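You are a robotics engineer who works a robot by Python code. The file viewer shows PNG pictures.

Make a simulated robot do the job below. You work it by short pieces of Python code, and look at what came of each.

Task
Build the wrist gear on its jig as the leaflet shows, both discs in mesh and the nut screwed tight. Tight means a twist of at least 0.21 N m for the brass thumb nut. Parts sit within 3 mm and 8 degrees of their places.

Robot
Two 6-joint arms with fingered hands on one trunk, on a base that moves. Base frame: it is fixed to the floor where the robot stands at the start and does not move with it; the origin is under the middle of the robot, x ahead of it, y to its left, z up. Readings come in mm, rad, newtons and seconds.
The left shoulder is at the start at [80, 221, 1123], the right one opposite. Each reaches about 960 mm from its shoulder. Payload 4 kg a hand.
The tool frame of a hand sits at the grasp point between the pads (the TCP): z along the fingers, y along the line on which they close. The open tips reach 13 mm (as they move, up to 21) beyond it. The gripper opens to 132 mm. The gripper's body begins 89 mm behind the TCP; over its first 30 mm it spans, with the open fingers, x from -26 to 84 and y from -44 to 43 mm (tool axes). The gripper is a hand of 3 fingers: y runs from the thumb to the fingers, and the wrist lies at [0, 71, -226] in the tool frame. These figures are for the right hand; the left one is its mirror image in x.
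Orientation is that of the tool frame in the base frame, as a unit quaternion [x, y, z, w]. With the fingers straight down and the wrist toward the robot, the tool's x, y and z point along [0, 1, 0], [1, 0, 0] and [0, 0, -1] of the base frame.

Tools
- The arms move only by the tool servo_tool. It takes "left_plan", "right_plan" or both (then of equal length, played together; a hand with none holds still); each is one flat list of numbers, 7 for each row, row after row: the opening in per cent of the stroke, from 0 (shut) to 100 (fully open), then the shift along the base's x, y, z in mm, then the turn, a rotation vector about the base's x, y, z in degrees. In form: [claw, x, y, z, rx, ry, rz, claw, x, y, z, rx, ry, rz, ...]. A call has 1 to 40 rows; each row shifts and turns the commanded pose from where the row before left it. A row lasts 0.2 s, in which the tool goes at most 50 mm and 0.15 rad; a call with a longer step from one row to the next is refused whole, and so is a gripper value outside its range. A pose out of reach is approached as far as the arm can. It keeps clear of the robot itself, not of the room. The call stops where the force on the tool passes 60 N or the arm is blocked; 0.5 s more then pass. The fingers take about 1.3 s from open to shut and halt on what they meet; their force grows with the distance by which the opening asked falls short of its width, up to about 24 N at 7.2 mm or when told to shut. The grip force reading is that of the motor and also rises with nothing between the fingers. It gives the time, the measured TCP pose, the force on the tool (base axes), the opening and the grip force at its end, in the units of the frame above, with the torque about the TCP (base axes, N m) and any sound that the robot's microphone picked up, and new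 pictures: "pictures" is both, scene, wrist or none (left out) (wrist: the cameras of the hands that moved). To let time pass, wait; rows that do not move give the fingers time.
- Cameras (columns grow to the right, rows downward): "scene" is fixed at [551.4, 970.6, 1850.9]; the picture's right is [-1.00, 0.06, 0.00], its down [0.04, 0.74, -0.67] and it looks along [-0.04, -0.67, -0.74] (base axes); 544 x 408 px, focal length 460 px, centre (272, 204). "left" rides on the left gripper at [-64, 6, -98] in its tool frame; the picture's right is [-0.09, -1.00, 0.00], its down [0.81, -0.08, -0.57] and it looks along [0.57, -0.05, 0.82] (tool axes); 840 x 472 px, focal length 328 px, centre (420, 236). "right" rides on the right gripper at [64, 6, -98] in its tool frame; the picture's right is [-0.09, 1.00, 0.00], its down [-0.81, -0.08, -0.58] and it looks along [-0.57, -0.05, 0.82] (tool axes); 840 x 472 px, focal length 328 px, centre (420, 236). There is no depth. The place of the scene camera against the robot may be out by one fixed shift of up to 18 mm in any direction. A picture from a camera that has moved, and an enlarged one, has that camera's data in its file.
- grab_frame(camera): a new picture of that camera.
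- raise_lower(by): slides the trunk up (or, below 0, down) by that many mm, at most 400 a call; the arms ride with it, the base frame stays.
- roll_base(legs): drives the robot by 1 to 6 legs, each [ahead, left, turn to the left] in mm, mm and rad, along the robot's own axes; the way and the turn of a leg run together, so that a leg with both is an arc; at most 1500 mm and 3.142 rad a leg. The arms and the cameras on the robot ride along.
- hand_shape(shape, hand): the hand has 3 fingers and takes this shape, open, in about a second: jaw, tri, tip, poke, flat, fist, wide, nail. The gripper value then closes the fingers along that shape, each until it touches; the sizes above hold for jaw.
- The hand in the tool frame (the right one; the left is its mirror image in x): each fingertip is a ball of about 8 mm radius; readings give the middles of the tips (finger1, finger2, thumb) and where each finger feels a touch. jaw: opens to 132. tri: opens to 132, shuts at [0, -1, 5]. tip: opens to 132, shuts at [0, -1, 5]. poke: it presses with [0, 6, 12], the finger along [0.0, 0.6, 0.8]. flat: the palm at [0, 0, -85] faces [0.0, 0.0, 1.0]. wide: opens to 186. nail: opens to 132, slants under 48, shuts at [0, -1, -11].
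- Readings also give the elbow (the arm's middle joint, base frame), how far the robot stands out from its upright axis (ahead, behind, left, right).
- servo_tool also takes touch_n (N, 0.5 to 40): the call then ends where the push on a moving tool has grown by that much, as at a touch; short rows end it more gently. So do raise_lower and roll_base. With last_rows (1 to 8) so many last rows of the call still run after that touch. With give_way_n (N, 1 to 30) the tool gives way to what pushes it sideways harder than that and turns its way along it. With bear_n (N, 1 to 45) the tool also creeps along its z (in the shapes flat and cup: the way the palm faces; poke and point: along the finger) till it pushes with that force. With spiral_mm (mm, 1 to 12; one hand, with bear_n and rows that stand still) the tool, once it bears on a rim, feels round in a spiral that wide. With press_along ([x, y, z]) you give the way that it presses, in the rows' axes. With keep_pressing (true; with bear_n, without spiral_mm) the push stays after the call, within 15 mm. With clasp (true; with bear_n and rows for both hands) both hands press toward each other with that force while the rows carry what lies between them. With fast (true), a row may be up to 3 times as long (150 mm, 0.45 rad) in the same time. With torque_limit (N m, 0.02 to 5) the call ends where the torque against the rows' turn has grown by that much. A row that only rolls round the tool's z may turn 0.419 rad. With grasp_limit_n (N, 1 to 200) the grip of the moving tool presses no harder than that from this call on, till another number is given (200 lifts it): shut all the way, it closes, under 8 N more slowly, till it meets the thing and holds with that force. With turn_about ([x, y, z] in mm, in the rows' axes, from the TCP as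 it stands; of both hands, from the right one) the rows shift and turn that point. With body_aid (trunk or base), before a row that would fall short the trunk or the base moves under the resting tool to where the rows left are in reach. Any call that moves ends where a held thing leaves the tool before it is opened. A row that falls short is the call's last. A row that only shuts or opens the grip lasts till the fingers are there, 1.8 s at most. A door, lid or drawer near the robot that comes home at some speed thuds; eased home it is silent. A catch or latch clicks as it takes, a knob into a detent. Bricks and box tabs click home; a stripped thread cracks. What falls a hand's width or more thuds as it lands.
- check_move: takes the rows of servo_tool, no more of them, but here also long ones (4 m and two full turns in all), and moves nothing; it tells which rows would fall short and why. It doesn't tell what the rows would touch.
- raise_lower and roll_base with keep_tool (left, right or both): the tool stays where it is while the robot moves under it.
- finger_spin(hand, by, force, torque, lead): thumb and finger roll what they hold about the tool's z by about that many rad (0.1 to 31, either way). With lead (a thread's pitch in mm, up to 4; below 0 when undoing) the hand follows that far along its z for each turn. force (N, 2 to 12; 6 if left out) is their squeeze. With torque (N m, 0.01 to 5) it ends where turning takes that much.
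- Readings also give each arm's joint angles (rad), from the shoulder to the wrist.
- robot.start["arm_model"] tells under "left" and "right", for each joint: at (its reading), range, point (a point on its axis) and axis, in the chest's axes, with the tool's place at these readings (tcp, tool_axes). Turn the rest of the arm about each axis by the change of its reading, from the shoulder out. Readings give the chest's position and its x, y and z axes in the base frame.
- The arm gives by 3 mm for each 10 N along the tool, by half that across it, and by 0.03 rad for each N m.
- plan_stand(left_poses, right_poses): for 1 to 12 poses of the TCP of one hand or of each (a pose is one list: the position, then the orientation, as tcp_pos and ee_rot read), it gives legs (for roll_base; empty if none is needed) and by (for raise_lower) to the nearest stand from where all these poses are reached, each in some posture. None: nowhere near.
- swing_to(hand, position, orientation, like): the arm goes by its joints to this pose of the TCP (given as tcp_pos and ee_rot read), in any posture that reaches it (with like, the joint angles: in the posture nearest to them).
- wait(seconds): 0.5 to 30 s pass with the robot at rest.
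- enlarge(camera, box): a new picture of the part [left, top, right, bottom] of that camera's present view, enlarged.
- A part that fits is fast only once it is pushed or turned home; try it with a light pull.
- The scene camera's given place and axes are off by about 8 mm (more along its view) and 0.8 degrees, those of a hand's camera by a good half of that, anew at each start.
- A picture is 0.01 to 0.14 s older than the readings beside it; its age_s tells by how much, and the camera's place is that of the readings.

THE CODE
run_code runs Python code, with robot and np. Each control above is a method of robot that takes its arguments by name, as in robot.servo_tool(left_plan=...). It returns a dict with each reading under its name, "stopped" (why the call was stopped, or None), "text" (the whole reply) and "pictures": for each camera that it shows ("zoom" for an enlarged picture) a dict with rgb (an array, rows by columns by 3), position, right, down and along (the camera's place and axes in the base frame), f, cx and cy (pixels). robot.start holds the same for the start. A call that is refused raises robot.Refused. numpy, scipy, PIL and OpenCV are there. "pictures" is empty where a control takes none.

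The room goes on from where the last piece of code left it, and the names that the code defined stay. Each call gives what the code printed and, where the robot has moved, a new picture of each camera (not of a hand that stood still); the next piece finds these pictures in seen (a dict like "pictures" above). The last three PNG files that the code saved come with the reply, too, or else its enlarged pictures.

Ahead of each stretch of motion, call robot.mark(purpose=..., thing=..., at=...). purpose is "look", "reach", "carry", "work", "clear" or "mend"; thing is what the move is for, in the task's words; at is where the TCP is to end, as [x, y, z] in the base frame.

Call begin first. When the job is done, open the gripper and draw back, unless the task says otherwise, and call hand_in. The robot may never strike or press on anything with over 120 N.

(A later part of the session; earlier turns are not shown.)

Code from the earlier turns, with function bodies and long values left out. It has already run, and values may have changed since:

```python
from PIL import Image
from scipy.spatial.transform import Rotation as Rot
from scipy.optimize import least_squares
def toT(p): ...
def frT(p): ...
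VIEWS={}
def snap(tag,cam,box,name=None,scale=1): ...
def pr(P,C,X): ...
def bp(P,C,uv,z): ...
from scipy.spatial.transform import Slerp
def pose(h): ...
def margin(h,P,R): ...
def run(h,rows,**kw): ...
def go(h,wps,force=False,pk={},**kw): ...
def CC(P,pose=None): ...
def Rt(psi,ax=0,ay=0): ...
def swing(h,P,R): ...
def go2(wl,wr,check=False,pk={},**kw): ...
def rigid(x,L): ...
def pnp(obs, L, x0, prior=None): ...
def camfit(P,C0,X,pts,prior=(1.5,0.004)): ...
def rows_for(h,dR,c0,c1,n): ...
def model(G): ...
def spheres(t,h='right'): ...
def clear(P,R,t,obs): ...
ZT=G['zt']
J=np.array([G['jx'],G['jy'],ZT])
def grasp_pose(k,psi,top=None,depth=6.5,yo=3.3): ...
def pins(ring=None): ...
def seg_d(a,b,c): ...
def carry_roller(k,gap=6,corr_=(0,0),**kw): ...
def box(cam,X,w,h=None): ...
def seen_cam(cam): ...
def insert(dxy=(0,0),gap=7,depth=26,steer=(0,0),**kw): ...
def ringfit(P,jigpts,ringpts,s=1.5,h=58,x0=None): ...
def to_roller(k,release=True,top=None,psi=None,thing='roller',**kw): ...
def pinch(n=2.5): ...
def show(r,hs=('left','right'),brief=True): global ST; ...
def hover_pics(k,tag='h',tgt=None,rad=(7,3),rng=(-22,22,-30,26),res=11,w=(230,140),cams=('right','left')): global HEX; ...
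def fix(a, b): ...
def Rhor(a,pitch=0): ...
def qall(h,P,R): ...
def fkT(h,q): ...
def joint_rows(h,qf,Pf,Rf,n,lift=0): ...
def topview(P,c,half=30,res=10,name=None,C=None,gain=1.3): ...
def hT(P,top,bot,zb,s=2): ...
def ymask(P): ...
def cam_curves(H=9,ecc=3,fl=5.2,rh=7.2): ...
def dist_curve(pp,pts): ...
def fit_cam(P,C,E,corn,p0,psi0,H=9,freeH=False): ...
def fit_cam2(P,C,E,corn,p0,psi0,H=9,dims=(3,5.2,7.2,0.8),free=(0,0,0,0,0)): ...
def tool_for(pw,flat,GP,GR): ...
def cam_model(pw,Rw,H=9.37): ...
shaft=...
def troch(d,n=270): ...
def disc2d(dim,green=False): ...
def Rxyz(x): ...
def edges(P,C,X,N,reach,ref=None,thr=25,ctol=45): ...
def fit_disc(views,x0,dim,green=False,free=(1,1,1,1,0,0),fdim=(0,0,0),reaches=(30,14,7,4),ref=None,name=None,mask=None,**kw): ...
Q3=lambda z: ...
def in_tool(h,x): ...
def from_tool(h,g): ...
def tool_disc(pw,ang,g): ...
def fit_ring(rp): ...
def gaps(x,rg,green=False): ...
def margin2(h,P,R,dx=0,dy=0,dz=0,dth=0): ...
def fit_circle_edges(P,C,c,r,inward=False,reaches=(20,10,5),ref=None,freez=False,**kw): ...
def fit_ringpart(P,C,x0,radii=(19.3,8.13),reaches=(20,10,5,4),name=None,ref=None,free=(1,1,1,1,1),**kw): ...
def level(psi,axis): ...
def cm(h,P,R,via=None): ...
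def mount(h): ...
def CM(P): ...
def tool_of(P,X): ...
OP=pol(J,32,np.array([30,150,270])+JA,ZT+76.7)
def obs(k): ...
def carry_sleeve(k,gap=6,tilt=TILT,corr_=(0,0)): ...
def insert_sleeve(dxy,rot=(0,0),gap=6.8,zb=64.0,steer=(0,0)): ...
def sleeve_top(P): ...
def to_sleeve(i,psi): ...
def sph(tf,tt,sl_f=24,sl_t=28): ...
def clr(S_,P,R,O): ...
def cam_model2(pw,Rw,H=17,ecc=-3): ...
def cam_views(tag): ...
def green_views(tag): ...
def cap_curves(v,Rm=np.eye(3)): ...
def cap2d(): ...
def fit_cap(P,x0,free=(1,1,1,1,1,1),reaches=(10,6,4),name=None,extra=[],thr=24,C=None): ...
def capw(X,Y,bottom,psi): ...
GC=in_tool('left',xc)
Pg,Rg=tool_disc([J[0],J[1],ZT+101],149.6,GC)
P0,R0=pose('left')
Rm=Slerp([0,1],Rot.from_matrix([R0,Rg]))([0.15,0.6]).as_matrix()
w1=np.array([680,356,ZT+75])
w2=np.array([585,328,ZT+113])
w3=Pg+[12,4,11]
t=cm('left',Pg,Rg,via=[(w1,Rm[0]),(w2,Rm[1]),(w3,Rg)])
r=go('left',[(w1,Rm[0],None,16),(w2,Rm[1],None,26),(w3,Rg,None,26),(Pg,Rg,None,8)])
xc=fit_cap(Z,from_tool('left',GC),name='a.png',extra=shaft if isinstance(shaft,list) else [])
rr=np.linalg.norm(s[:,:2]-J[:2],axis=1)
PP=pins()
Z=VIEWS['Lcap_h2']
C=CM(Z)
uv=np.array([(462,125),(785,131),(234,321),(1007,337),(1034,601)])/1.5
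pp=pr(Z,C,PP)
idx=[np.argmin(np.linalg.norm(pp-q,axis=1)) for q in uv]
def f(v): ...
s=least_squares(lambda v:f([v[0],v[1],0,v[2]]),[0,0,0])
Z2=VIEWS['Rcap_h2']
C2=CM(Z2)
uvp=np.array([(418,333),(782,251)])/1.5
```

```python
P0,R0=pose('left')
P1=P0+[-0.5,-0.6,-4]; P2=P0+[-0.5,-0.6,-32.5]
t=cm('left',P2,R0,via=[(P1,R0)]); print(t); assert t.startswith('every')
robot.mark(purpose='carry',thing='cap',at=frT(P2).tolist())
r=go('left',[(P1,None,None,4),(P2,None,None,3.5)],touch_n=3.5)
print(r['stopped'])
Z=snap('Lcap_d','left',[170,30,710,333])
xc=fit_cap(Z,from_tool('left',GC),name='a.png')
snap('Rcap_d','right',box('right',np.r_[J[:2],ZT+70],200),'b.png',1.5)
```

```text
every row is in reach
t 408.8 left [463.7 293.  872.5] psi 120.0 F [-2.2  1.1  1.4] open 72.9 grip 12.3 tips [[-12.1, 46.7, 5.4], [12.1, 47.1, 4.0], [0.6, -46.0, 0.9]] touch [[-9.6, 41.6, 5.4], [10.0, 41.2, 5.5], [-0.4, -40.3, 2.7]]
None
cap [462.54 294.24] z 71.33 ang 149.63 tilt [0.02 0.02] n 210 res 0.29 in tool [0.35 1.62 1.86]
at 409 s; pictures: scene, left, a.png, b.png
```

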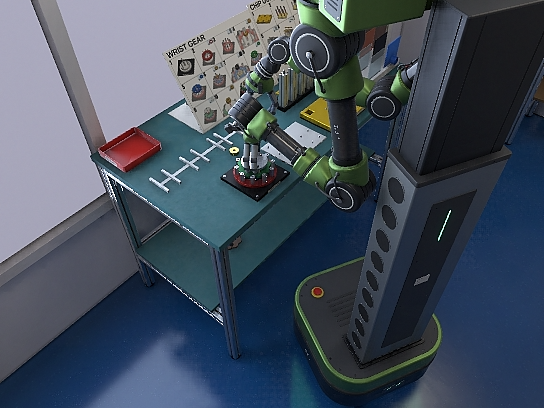

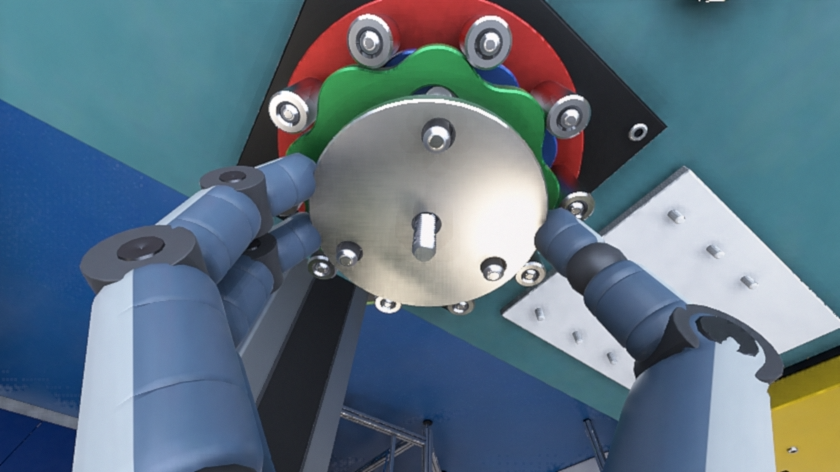

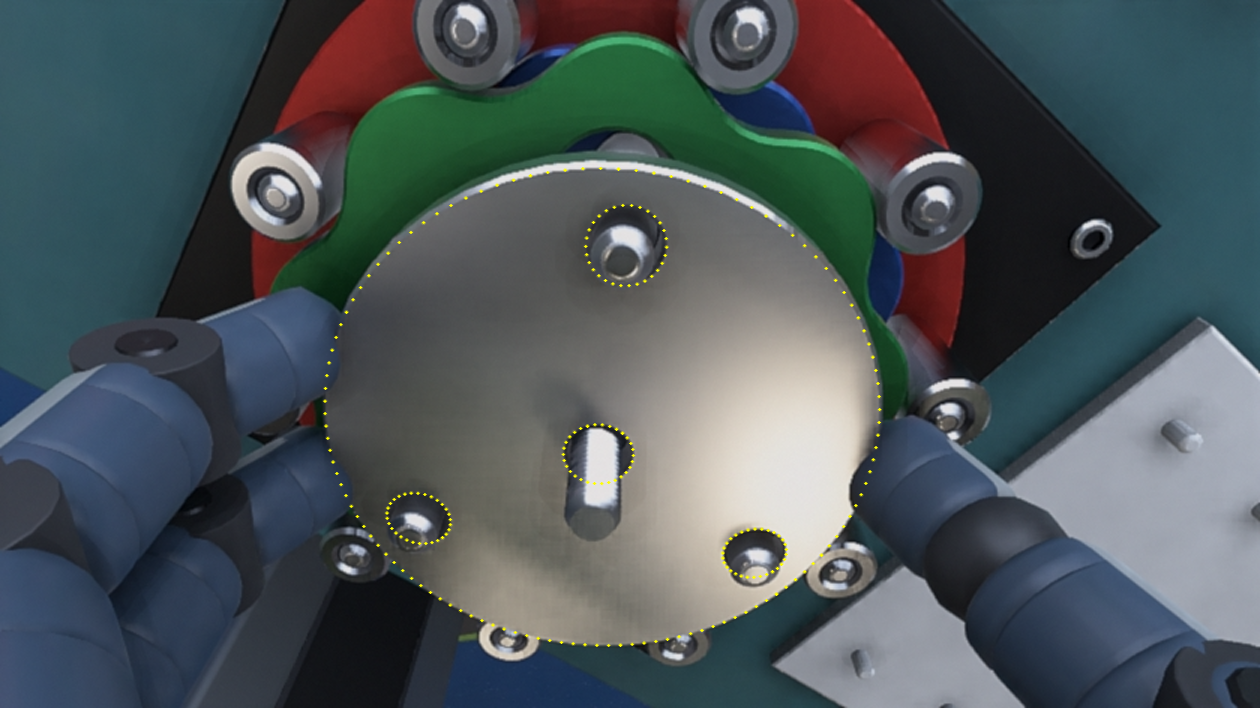

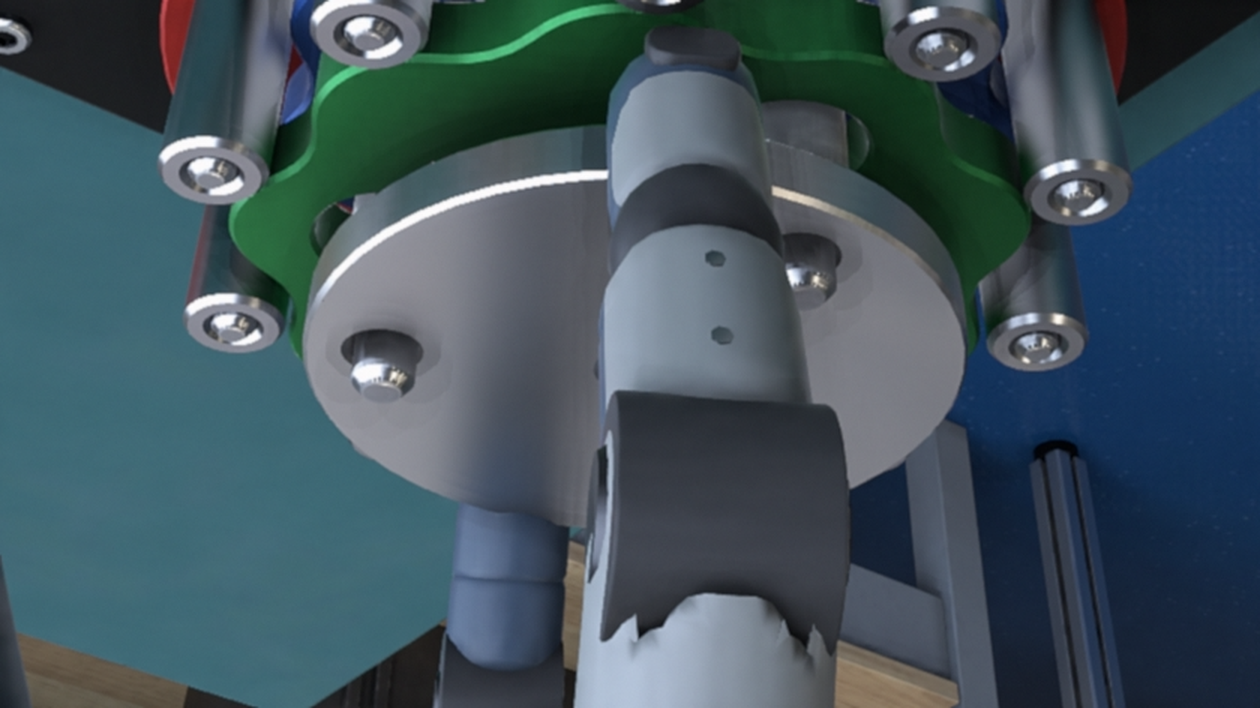

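```python
print([k for k in VIEWS if 'nut' in k.lower() or 'leaf' in k.lower()])
ims=[]
for k in ['R42nut','R71nut','L49nut','L17nut']:
    Z=VIEWS[k]; print(k,Z['rgb'].shape,toT(Z['tcp']).round(0),Z['f'])
    ims.append(np.array(Image.fromarray(Z['rgb']).resize((840,472))))
Image.fromarray(np.vstack([np.hstack(ims[:2]),np.hstack(ims[2:])])).save('a.png')
r=robot.grab_frame(camera='right'); Image.fromarray(r['pictures']['right']['rgb']).save('b.png')
print(list(VIEWS.keys())[:80])
```

```text
['R1nut', 'L17nut', 'R42nut', 'L49nut', 'R71nut']
R42nut (472, 840, 3) [512.  88. 898.] 1959.0
R71nut (472, 840, 3) [518. 170. 839.] 1248.1
L49nut (472, 840, 3) [714. 323. 895.] 1959.0
L17nut (472, 840, 3) [506. 502. 906.] 1473.9
['L0jig', 'L0ring', 'L0shelf', 'L1ring', 'L1jig', 'L1shaft', 'Sj', 'Ssh', 'Sring', 'L2ring', 'L2jig', 'L3ring', 'L4ring', 'L5ring', 'S5', 'L6ring', 'L6jig', 'L7ring', 'L8ring', 'L9ring', 'L10ring', 'R1jig', 'R1ring', 'L11ring', 'R1rack', 'R1nut', 'L11jig', 'L11green', 'R2ring', 'L12ring', 'R2all', 'L12all', 'L13ring', 'R3ring', 'L14ring', 'R4ring', 'L15ring', 'R5ring', 'L16ring', 'R6ring', 'R7rack', 'L17jig', 'R7jig', 'L17blue', 'L17green', 'L17nut', 'Srack', 'R8rack', 'R8all', 'R9a', 'R9b', 'Ra', 'La', 'h2right', 'h2left', 'hright', 'hleft', 'R20', 'S20', 'R21', 'R22', 'R23', 'R24', 'R25', 'R26', 'R27', 'R28', 'R29', 'Rlow', 'Rlowcap', 'R30', 'R30all', 'R31', 'R32', 'R33', 'R34', 'R35', 'R36', 'R37', 'L37']
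at 409 s; pictures: a.png, b.png
```

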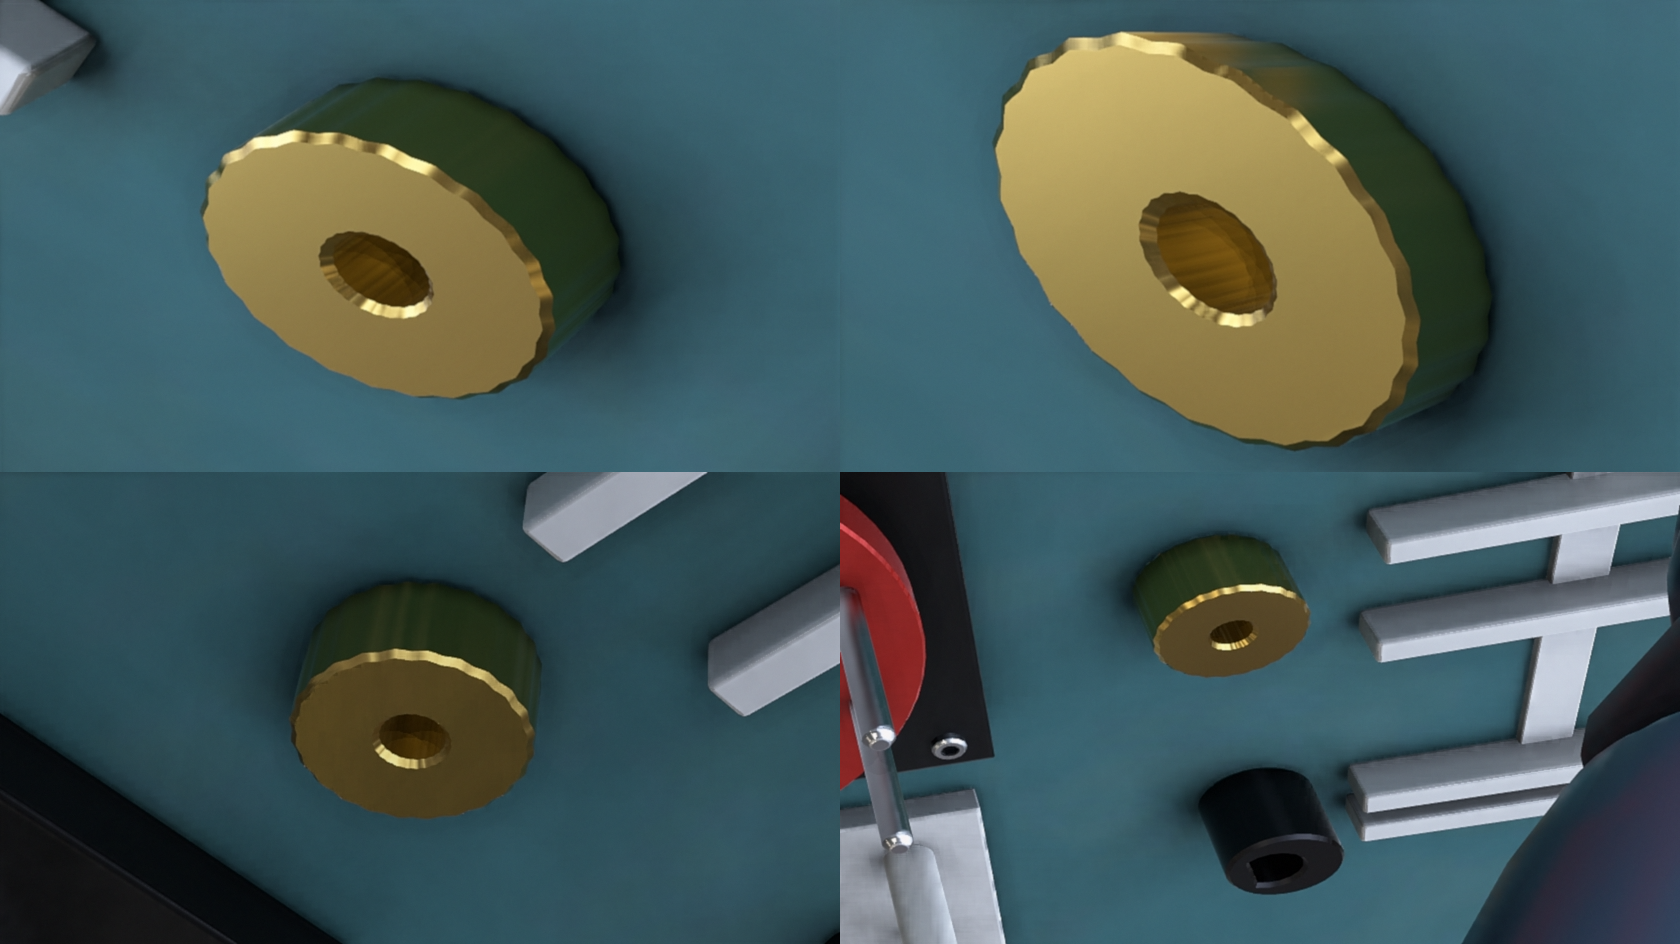

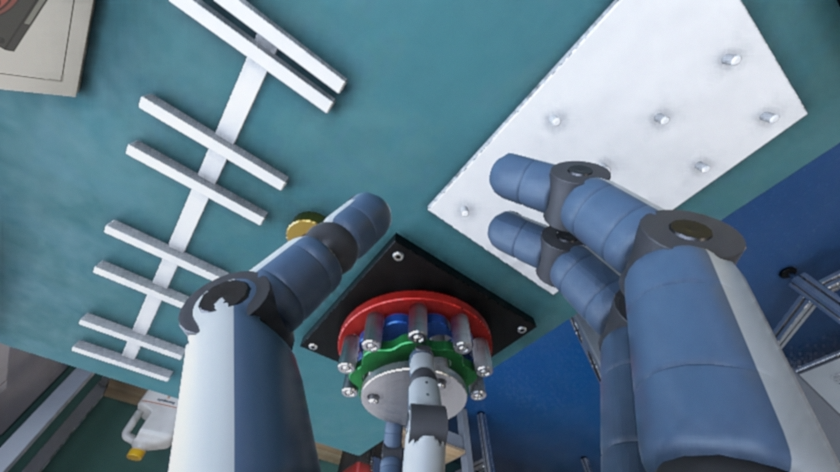

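```python
obs={'R42nut':(376,275),'R71nut':(1208-840,260),'L49nut':(412,741-472),'L17nut':(1232-840,635-472)}
def f(v): return np.concatenate([(pr(VIEWS[k],CC(VIEWS[k]),v)[0]-np.array(q))/VIEWS[k]['f']*200 for k,q in obs.items()])
s=least_squares(f,[595,256,ZT+13]); print(s.x-[0,0,ZT],s.fun.round(2))
NUT=s.x.copy()
for k,q in obs.items(): print(k,bp(VIEWS[k],CC(VIEWS[k]),np.array(q),ZT+13).round(1))
# size in R71nut
Z=VIEWS['R71nut']; C=CC(Z)
top=np.array([(996,150),(1015,235),(1090,352),(1215,430),(1300,448),(1385,420),(1419,325),(1400,235),(1340,150),(1250,75),(1150,38),(1070,42)])-[840,0]
bot=np.array([(1491,295),(1470,225),(1435,165),(1385,105),(1320,58),(1478,360)])-[840,0]
def g(v):
    a=bp(Z,C,top,ZT+v[3]-0.7); b=bp(Z,C,bot,ZT+0.7)
    return np.r_[np.linalg.norm(a[:,:2]-v[:2],axis=1)-v[2],np.linalg.norm(b[:,:2]-v[:2],axis=1)-v[2]]
s=least_squares(g,[595,256,15,13]); print(s.x.round(2),s.fun.round(2))
Z=VIEWS['L49nut']; C=CC(Z)
top=np.array([(291,730),(310,780),(360,808),(420,818),(480,803),(520,775),(536,735),(515,690),(460,658),(400,649),(340,663),(305,692)])-[0,472]
bot=np.array([(410,580),(350,593),(315,625),(470,590),(515,617),(540,660)])-[0,472]
s=least_squares(g,[595,256,15,13]); print(s.x.round(2),s.fun.round(2))
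```

```text
[594.52 250.92  13.38] [-0.71 -0.54  0.23  0.47  0.08 -0.14  0.15  0.06]
R42nut [[593.8 251.4 812.4]]
R71nut [[594.8 251.1 812.4]]
L49nut [[593.9 250.5 812.4]]
L17nut [[594.4 250.5 812.4]]
[594.66 250.76  16.16  13.17] [-0.1  -0.1   0.47 -0.11 -0.15 -0.11 -0.19  0.28  0.07  0.07 -0.13 -0.17  0.21 -0.15 -0.26  0.08  0.22  0.05]
[594.85 251.41  16.04  14.07] [-0.23  0.76  0.38  0.09 -0.74 -0.4   0.3   0.56  0.27  0.04 -0.34 -0.6  -0.01  0.13 -0.01 -0.02 -0.06 -0.1 ]
at 409 s; pictures: none, as the robot has not moved
```

```python
NUT=np.array([594.6,251.0,ZT+13.5])
for psi in [240,250,260,270,280,290]:
    print(psi,np.round(margin('right',np.r_[NUT[:2],ZT+15],Rt(psi))[1],3),np.round(margin('right',np.r_[NUT[:2],ZT+110],Rt(psi))[1],3),np.round(margin('right',np.r_[J[:2],ZT+105],Rt(psi))[1],3),np.round(margin('right',np.r_[J[:2],ZT+86],Rt(psi))[1],3))
P0,R0=pose('left')
wl=[(P0+[0,0,20],None,63,12),(P0+[0,3,42],None,63,20),([480,380,ZT+120],135,50),([515,495,ZT+100],158,50)]
Rn=Rt(268); Pn=np.r_[NUT[:2],ZT+42]-Rn@[0,1.1,0]
wr=[(Pn+[-2,-10,25],268,32),(Pn,268,32,14)]
print(go2(wl,wr,check=True)['text'].split('\n')[0])
# thread pitch
Z=VIEWS['Rjig_now']; C=CM(Z)
im=Image.fromarray(Z['rgb']).crop((360,240,490,440)).resize((780,1200),Image.LANCZOS); im.save('a.png')
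print(pr(Z,C,np.array([[J[0],J[1],ZT+z] for z in (65,75,85,88.6)])))
snap('Sleaf','scene',[180,85,270,140],'b.png',1.3)
```

```text
240 0.652 0.554 0.315 0.331
250 0.556 0.743 0.495 0.516
260 0.393 0.688 0.59 0.633
270 -1 0.614 0.51 0.552
280 -1 0.543 0.424 0.464
290 -1 0.488 0.334 0.372
margins 0.1509766079500814 0.38311148473876955 10
every row is in reach
[[413.82 275.96]
 [412.96 326.99]
 [412.05 381.33]
 [411.7  401.76]]
at 409 s; pictures: scene, a.png, b.png
```

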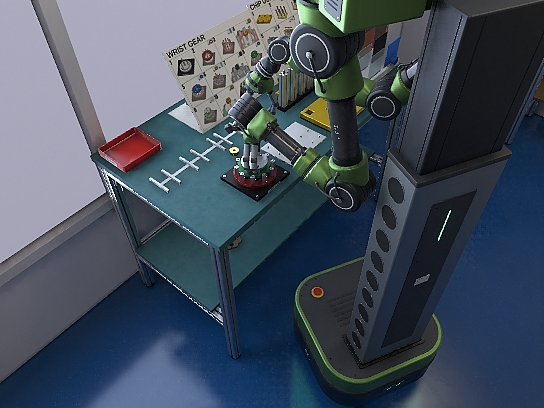

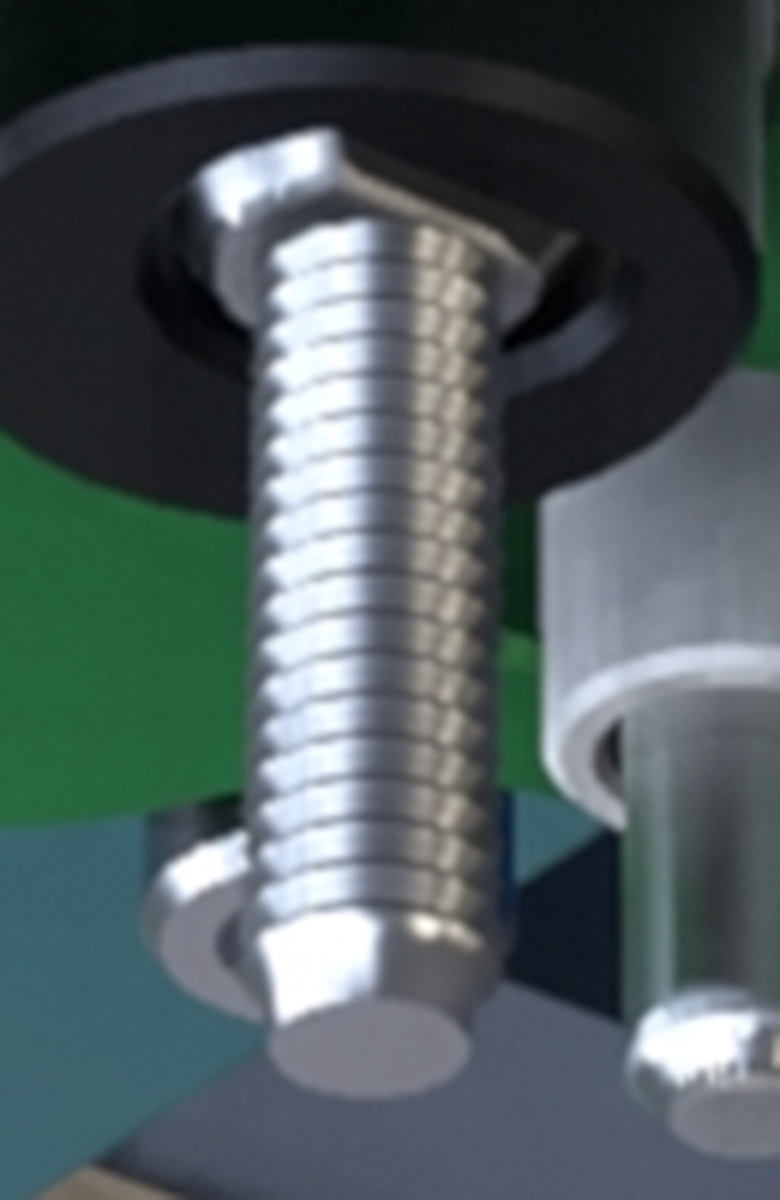

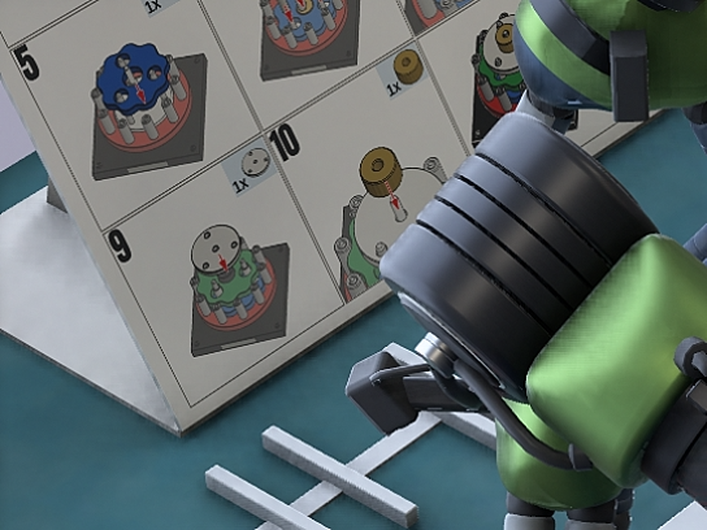

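```python
P0,R0=pose('left')
wl=[(P0+[0,0,20],None,63,12),(P0+[0,3,42],None,63,20),([480,380,ZT+120],135,50),([515,495,ZT+100],158,50)]
Rn=Rt(250); Pn=np.r_[NUT[:2],ZT+40]-Rn@[0,1.1,0]
wr=[(Pn+[-2,-10,25],250,32),(Pn,250,32,14)]
t=go2(wl,wr,check=True)['text'].split('\n')[0]; print(t); assert t.startswith('every')
robot.mark(purpose='clear',thing='cap',at=frT(P0).tolist())
r=run('left',np.array([[63,0,0,0,0,0,0]]))
robot.mark(purpose='reach',thing='brass thumb nut',at=frT(Pn).tolist())
r=go2(wl,wr)
print(r['stopped'])
Z=snap('Rnut_h','right',box('right',NUT,260))
xn=fit_ringpart(Z,CM(Z),[*NUT,0,0],radii=(15.3,5.0),thr=22,ctol=70,free=(1,1,0,0,0),name='a.png')
snap('Ljig_cap','left',box('left',np.r_[J[:2],ZT+55],200),'b.png',1.5)
```

```text
margins 0.1523276416977497 0.3612230461173107 9
every row is in reach
t 410.3 left [463.7 293.7 872.6] psi 119.9 F [-0.7  1.9  1.9] open 81.7 grip 0.1 tips [[-12.2, 50.5, 4.6], [11.3, 49.7, 5.0], [0.3, -50.0, 4.4]] touch [None, None, [-4.1, -54.5, 12.6]]
margins 0.15024225613628817 0.36156056928065894 9
t 412.9 left [515.8 494.7 897.7] psi 157.9 F [-0.5  0.4  0.1] open 66.1 grip 0.0
t 412.9 right [596.7 252.3 836.8] psi 249.9 F [ 0.6  0.3 -0.2] open 40.3 grip 0.1
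None
part [595.84 250.08] z 13.5 tilt [0. 0.] n 160 res 1.16
at 413 s; pictures: scene, right, left, a.png, b.png
```

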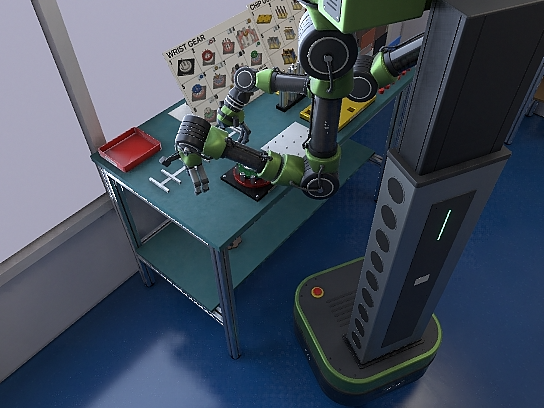

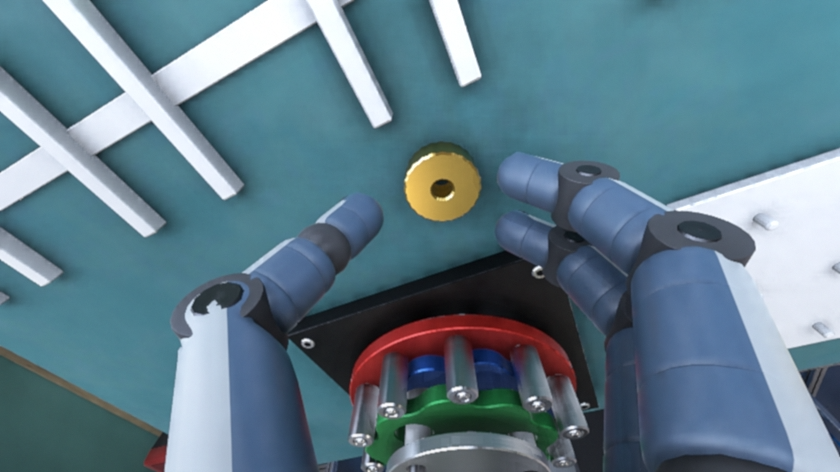

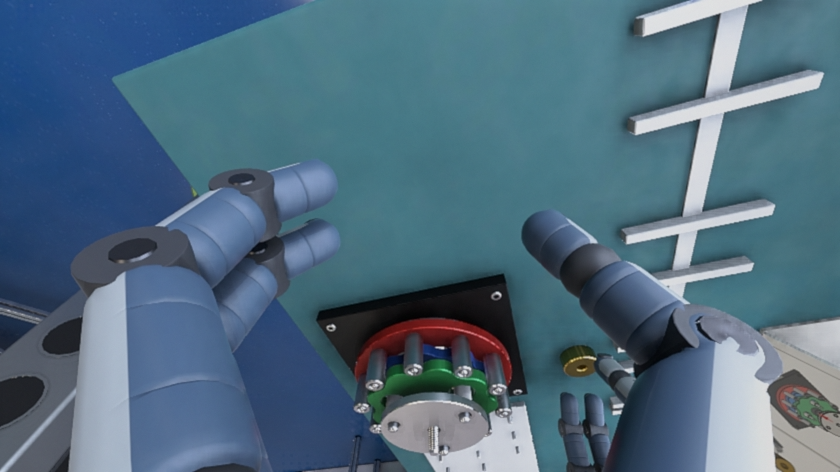

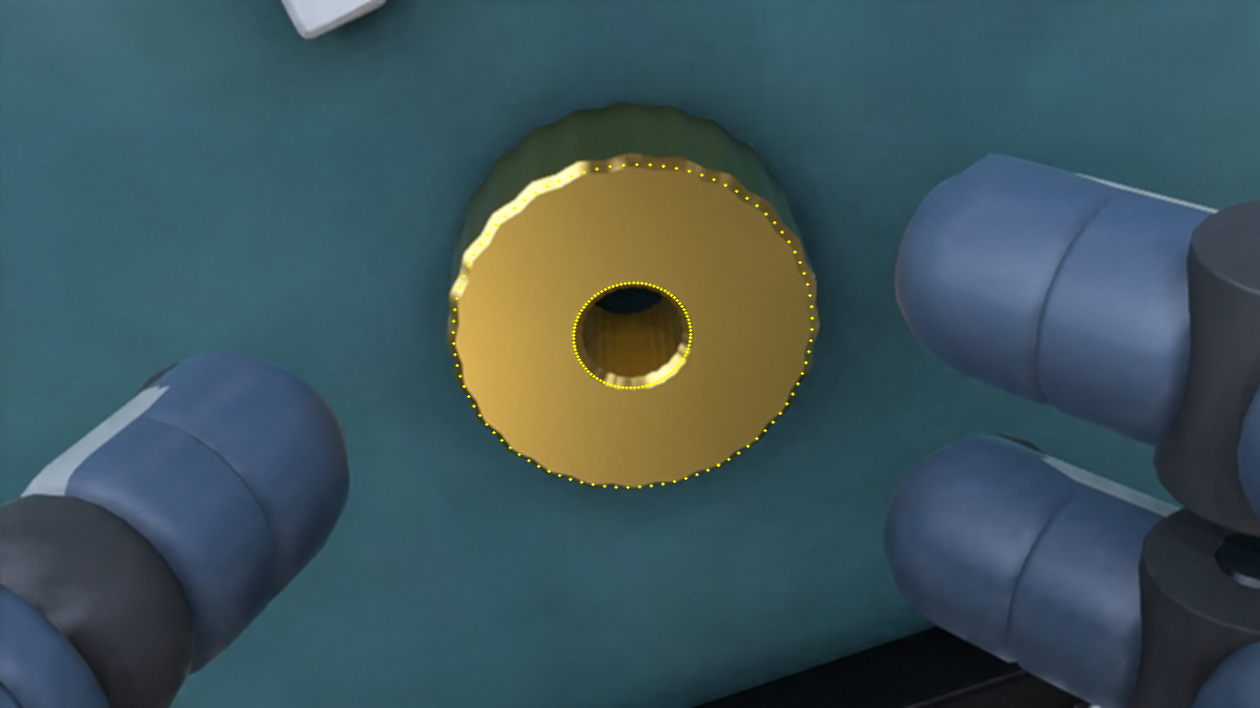

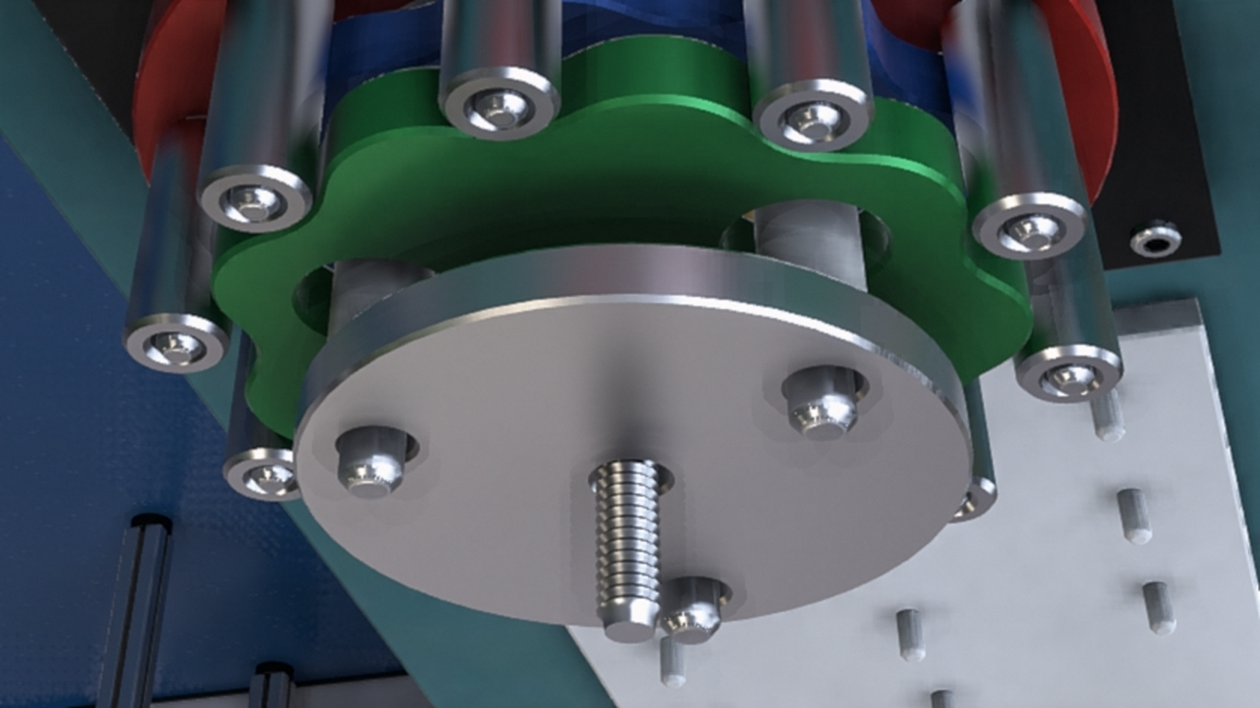

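```python
Z=VIEWS['Rnut_h']; C=CM(Z)
xn2=fit_ringpart(Z,C,xn,radii=(15.1,5.0),thr=22,ctol=70,free=(1,1,0,0,0),reaches=(5,4))
P0,R0=pose('right'); Rn=Rt(250)
Pn=np.r_[xn2[:2],ZT+13.5]-Rn@[0,1.1,0]; print(Pn-P0)
t=cm('right',Pn,Rn); print(t); assert t.startswith('every')
robot.mark(purpose='reach',thing='brass thumb nut',at=frT(Pn).tolist())
r=go('right',[(Pn+[0,0,10],250,32,7),(Pn,250,32,3)],touch_n=2.5)
print(r['stopped'])
Z=snap('Rnut_l','right',box('right',NUT,300))
xn=fit_ringpart(Z,CM(Z),xn2,radii=(15.1,5.0),thr=22,ctol=70,free=(1,1,0,0,0),name='a.png'); print(tool_of(Z,xn[:3]))
snap('Lnut_l','left',box('left',NUT,140),'b.png',1.2)
```

```text
part [595.73 250.05] z 13.5 tilt [0. 0.] n 161 res 0.79
[ -0.59  -1.22 -23.93]
every row is in reach
t 414.8 right [595.5 251.7 815.3] psi 249.9 F [ 0.9 -0.4  1. ] open 39.9 grip 0.0 tips [[11.9, 28.1, 6.0], [-12.3, 28.9, 4.5], [0.5, -30.5, 4.1]] touch [[11.2, 28.2, 14.9], [-12.4, 27.8, 14.8], [-0.4, -32.4, 15.1]]
None
part [594.65 250.55] z 13.5 tilt [0. 0.] n 157 res 1.34
[-0.39  1.36  2.43]
at 415 s; pictures: scene, right, a.png, b.png
```

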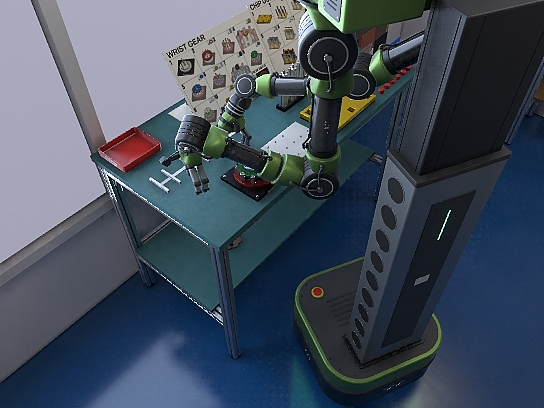

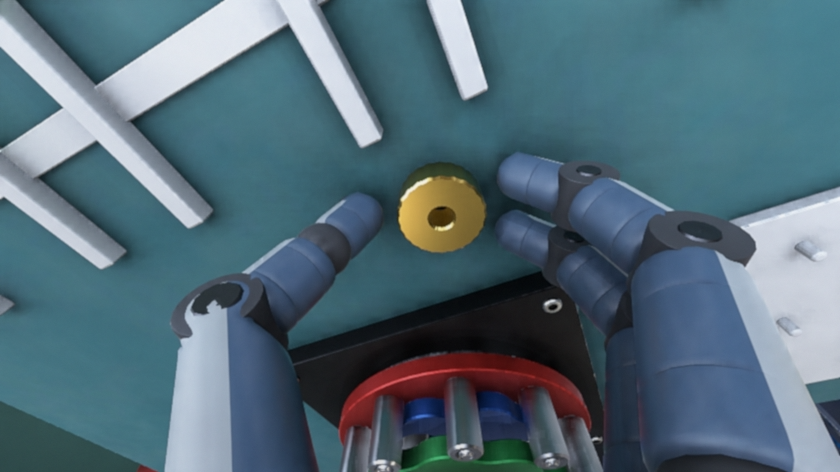

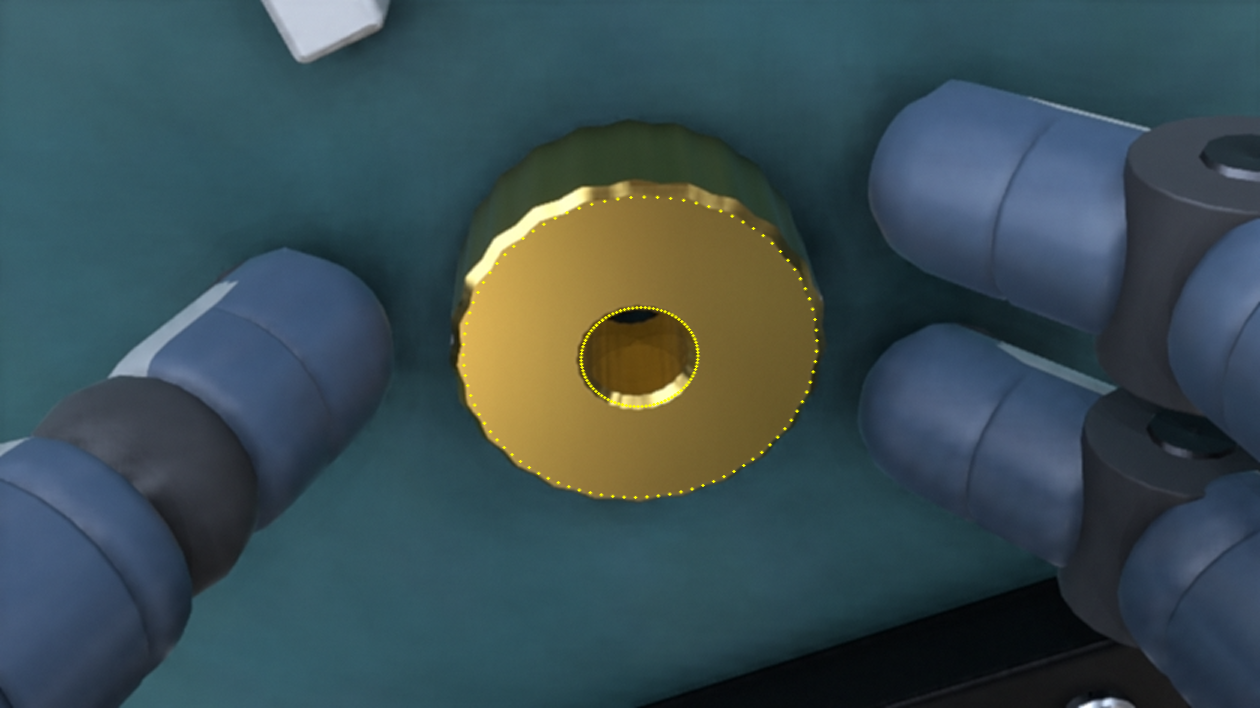

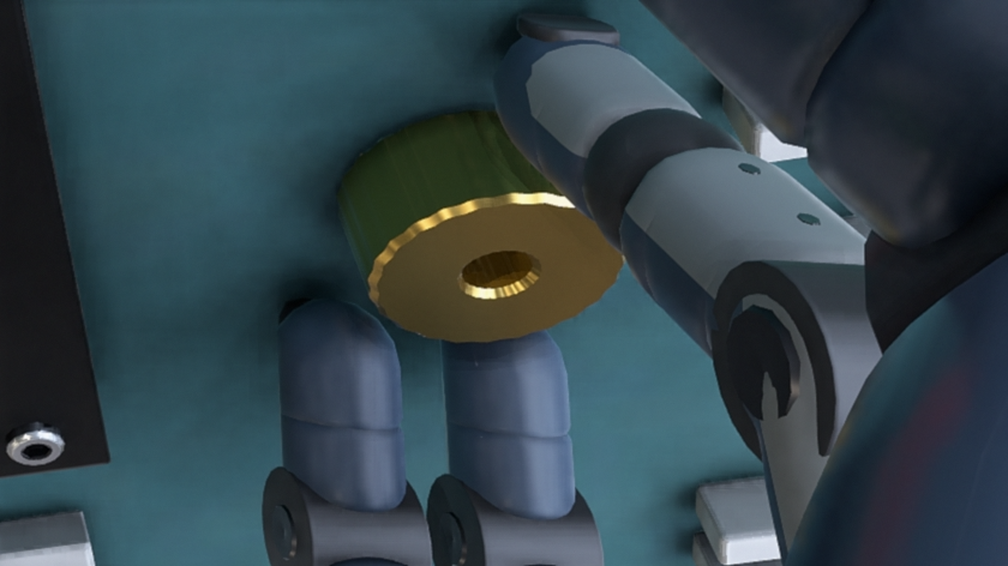

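```python
P0,R0=pose('right')
robot.mark(purpose='reach',thing='brass thumb nut',at=frT(P0).tolist())
r=run('right',np.array([[0,0,0,0,0,0,0]]),grasp_limit_n=10)
Z=snap('Rnut_g','right',box('right',NUT,300))
xn=fit_ringpart(Z,CM(Z),xn,radii=(15.1,5.0),thr=22,ctol=70,free=(1,1,1,0,0),name='a.png'); print(tool_of(Z,xn[:3]))
snap('Lnut_g','left',box('left',NUT,140),'b.png',1.2)
```

```text
t 415.7 right [595.4 251.8 815.7] psi 249.9 F [-0.4 -0.7  3.7] open 23.1 grip 5.7 tips [[11.6, 19.4, 5.4], [-12.0, 22.0, 5.6], [0.0, -23.0, 5.8]] touch [[10.2, 17.4, 11.4], [-8.7, 14.7, 7.2], [0.2, -19.9, 9.2]]
part [595.49 249.59] z 15.32 tilt [0. 0.] n 158 res 0.75
[0.82 2.02 1.01]
at 416 s; pictures: scene, right, a.png, b.png
```

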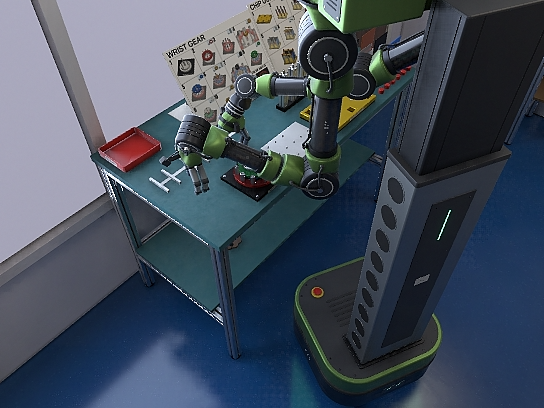

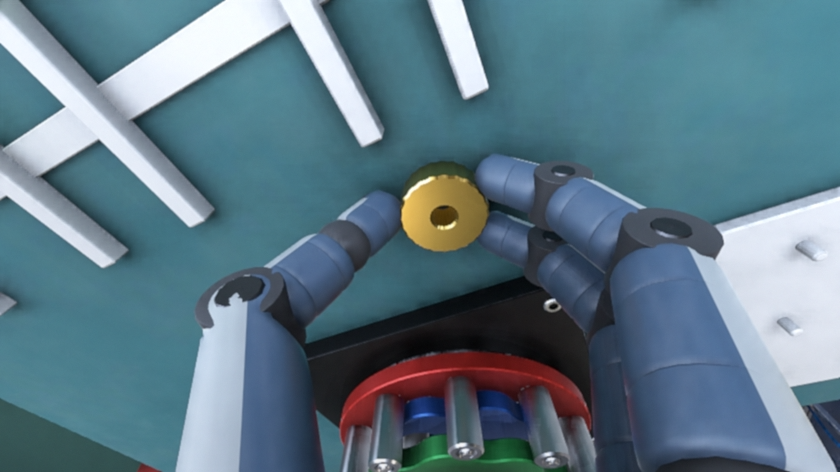

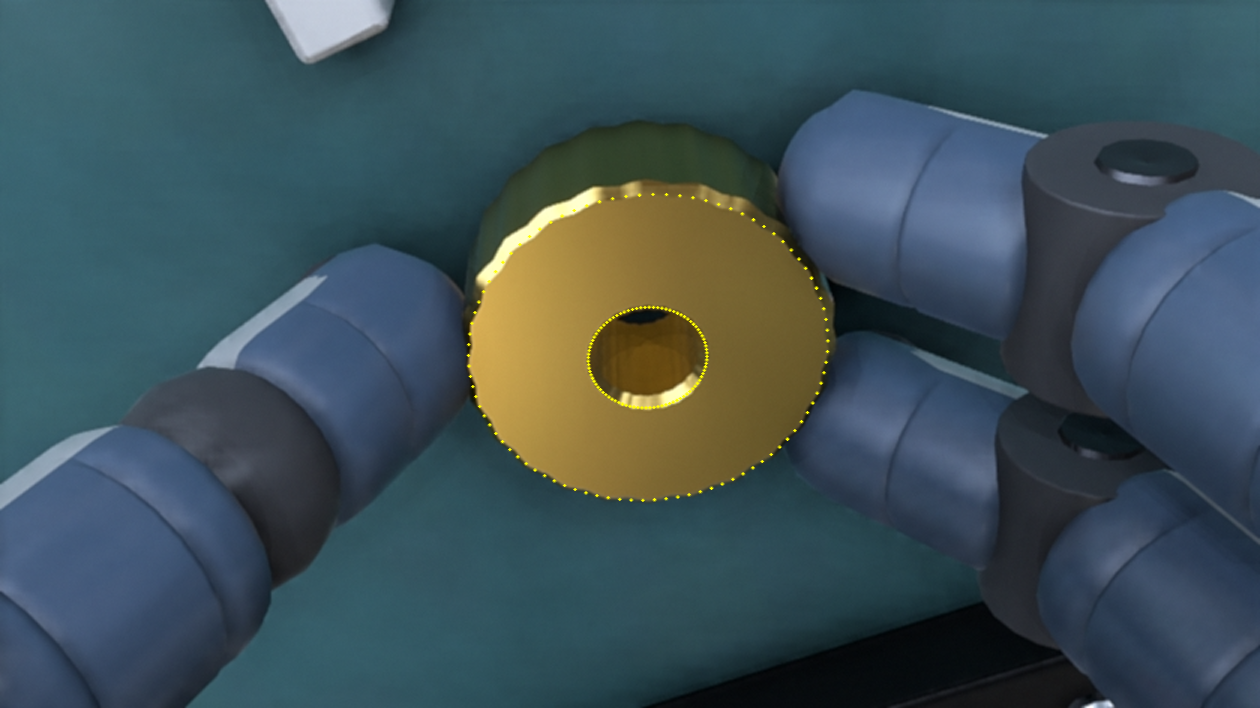

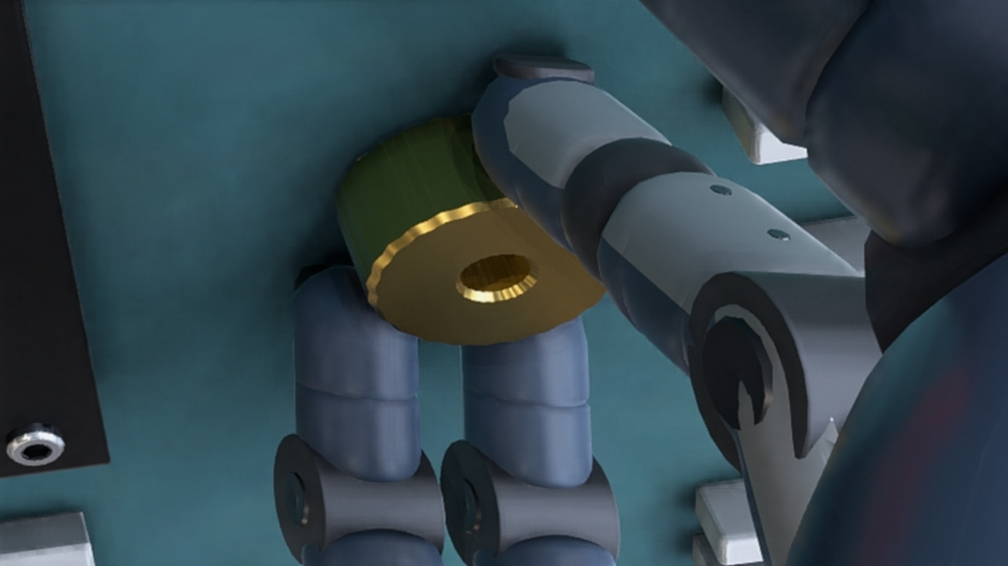

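```python
P0,R0=pose('right')
Pg=np.r_[J[:2],ZT+110]
robot.mark(purpose='carry',thing='brass thumb nut',at=frT(Pg).tolist())
r=go('right',[(P0+[0,0,3],None,0,2),(P0+[0,0,14],None,0,5)])
print(r['stopped'])
Z=snap('Rnut_u','right',[300,130,600,299])
x0=xn.copy(); x0[:3]+=pose('right')[0]-P0
xn=fit_ringpart(Z,CM(Z),x0,radii=(15.1,5.0),thr=22,ctol=70,free=(1,1,1,0,0),name='a.png'); print(tool_of(Z,xn[:3]))
snap('Lnut_u','left',box('left',xn[:3],140),'b.png',1.2)
```

```text
t 417.1 right [594.6 251.9 827.1] psi 249.9 F [ 0.  -0.8 -0.8] open 25.2 grip 10.7 tips [[11.7, 19.6, 5.3], [-12.3, 20.7, 5.0], [0.1, -19.9, 3.6]] touch [[9.1, 15.0, 5.4], [-8.8, 15.9, 4.8], [-1.2, -13.9, 3.4]]
None
part [594.25 248.91] z 27.73 tilt [0. 0.] n 160 res 0.74
[ 0.65  2.91 -0.  ]
at 417 s; pictures: scene, right, a.png, b.png
```

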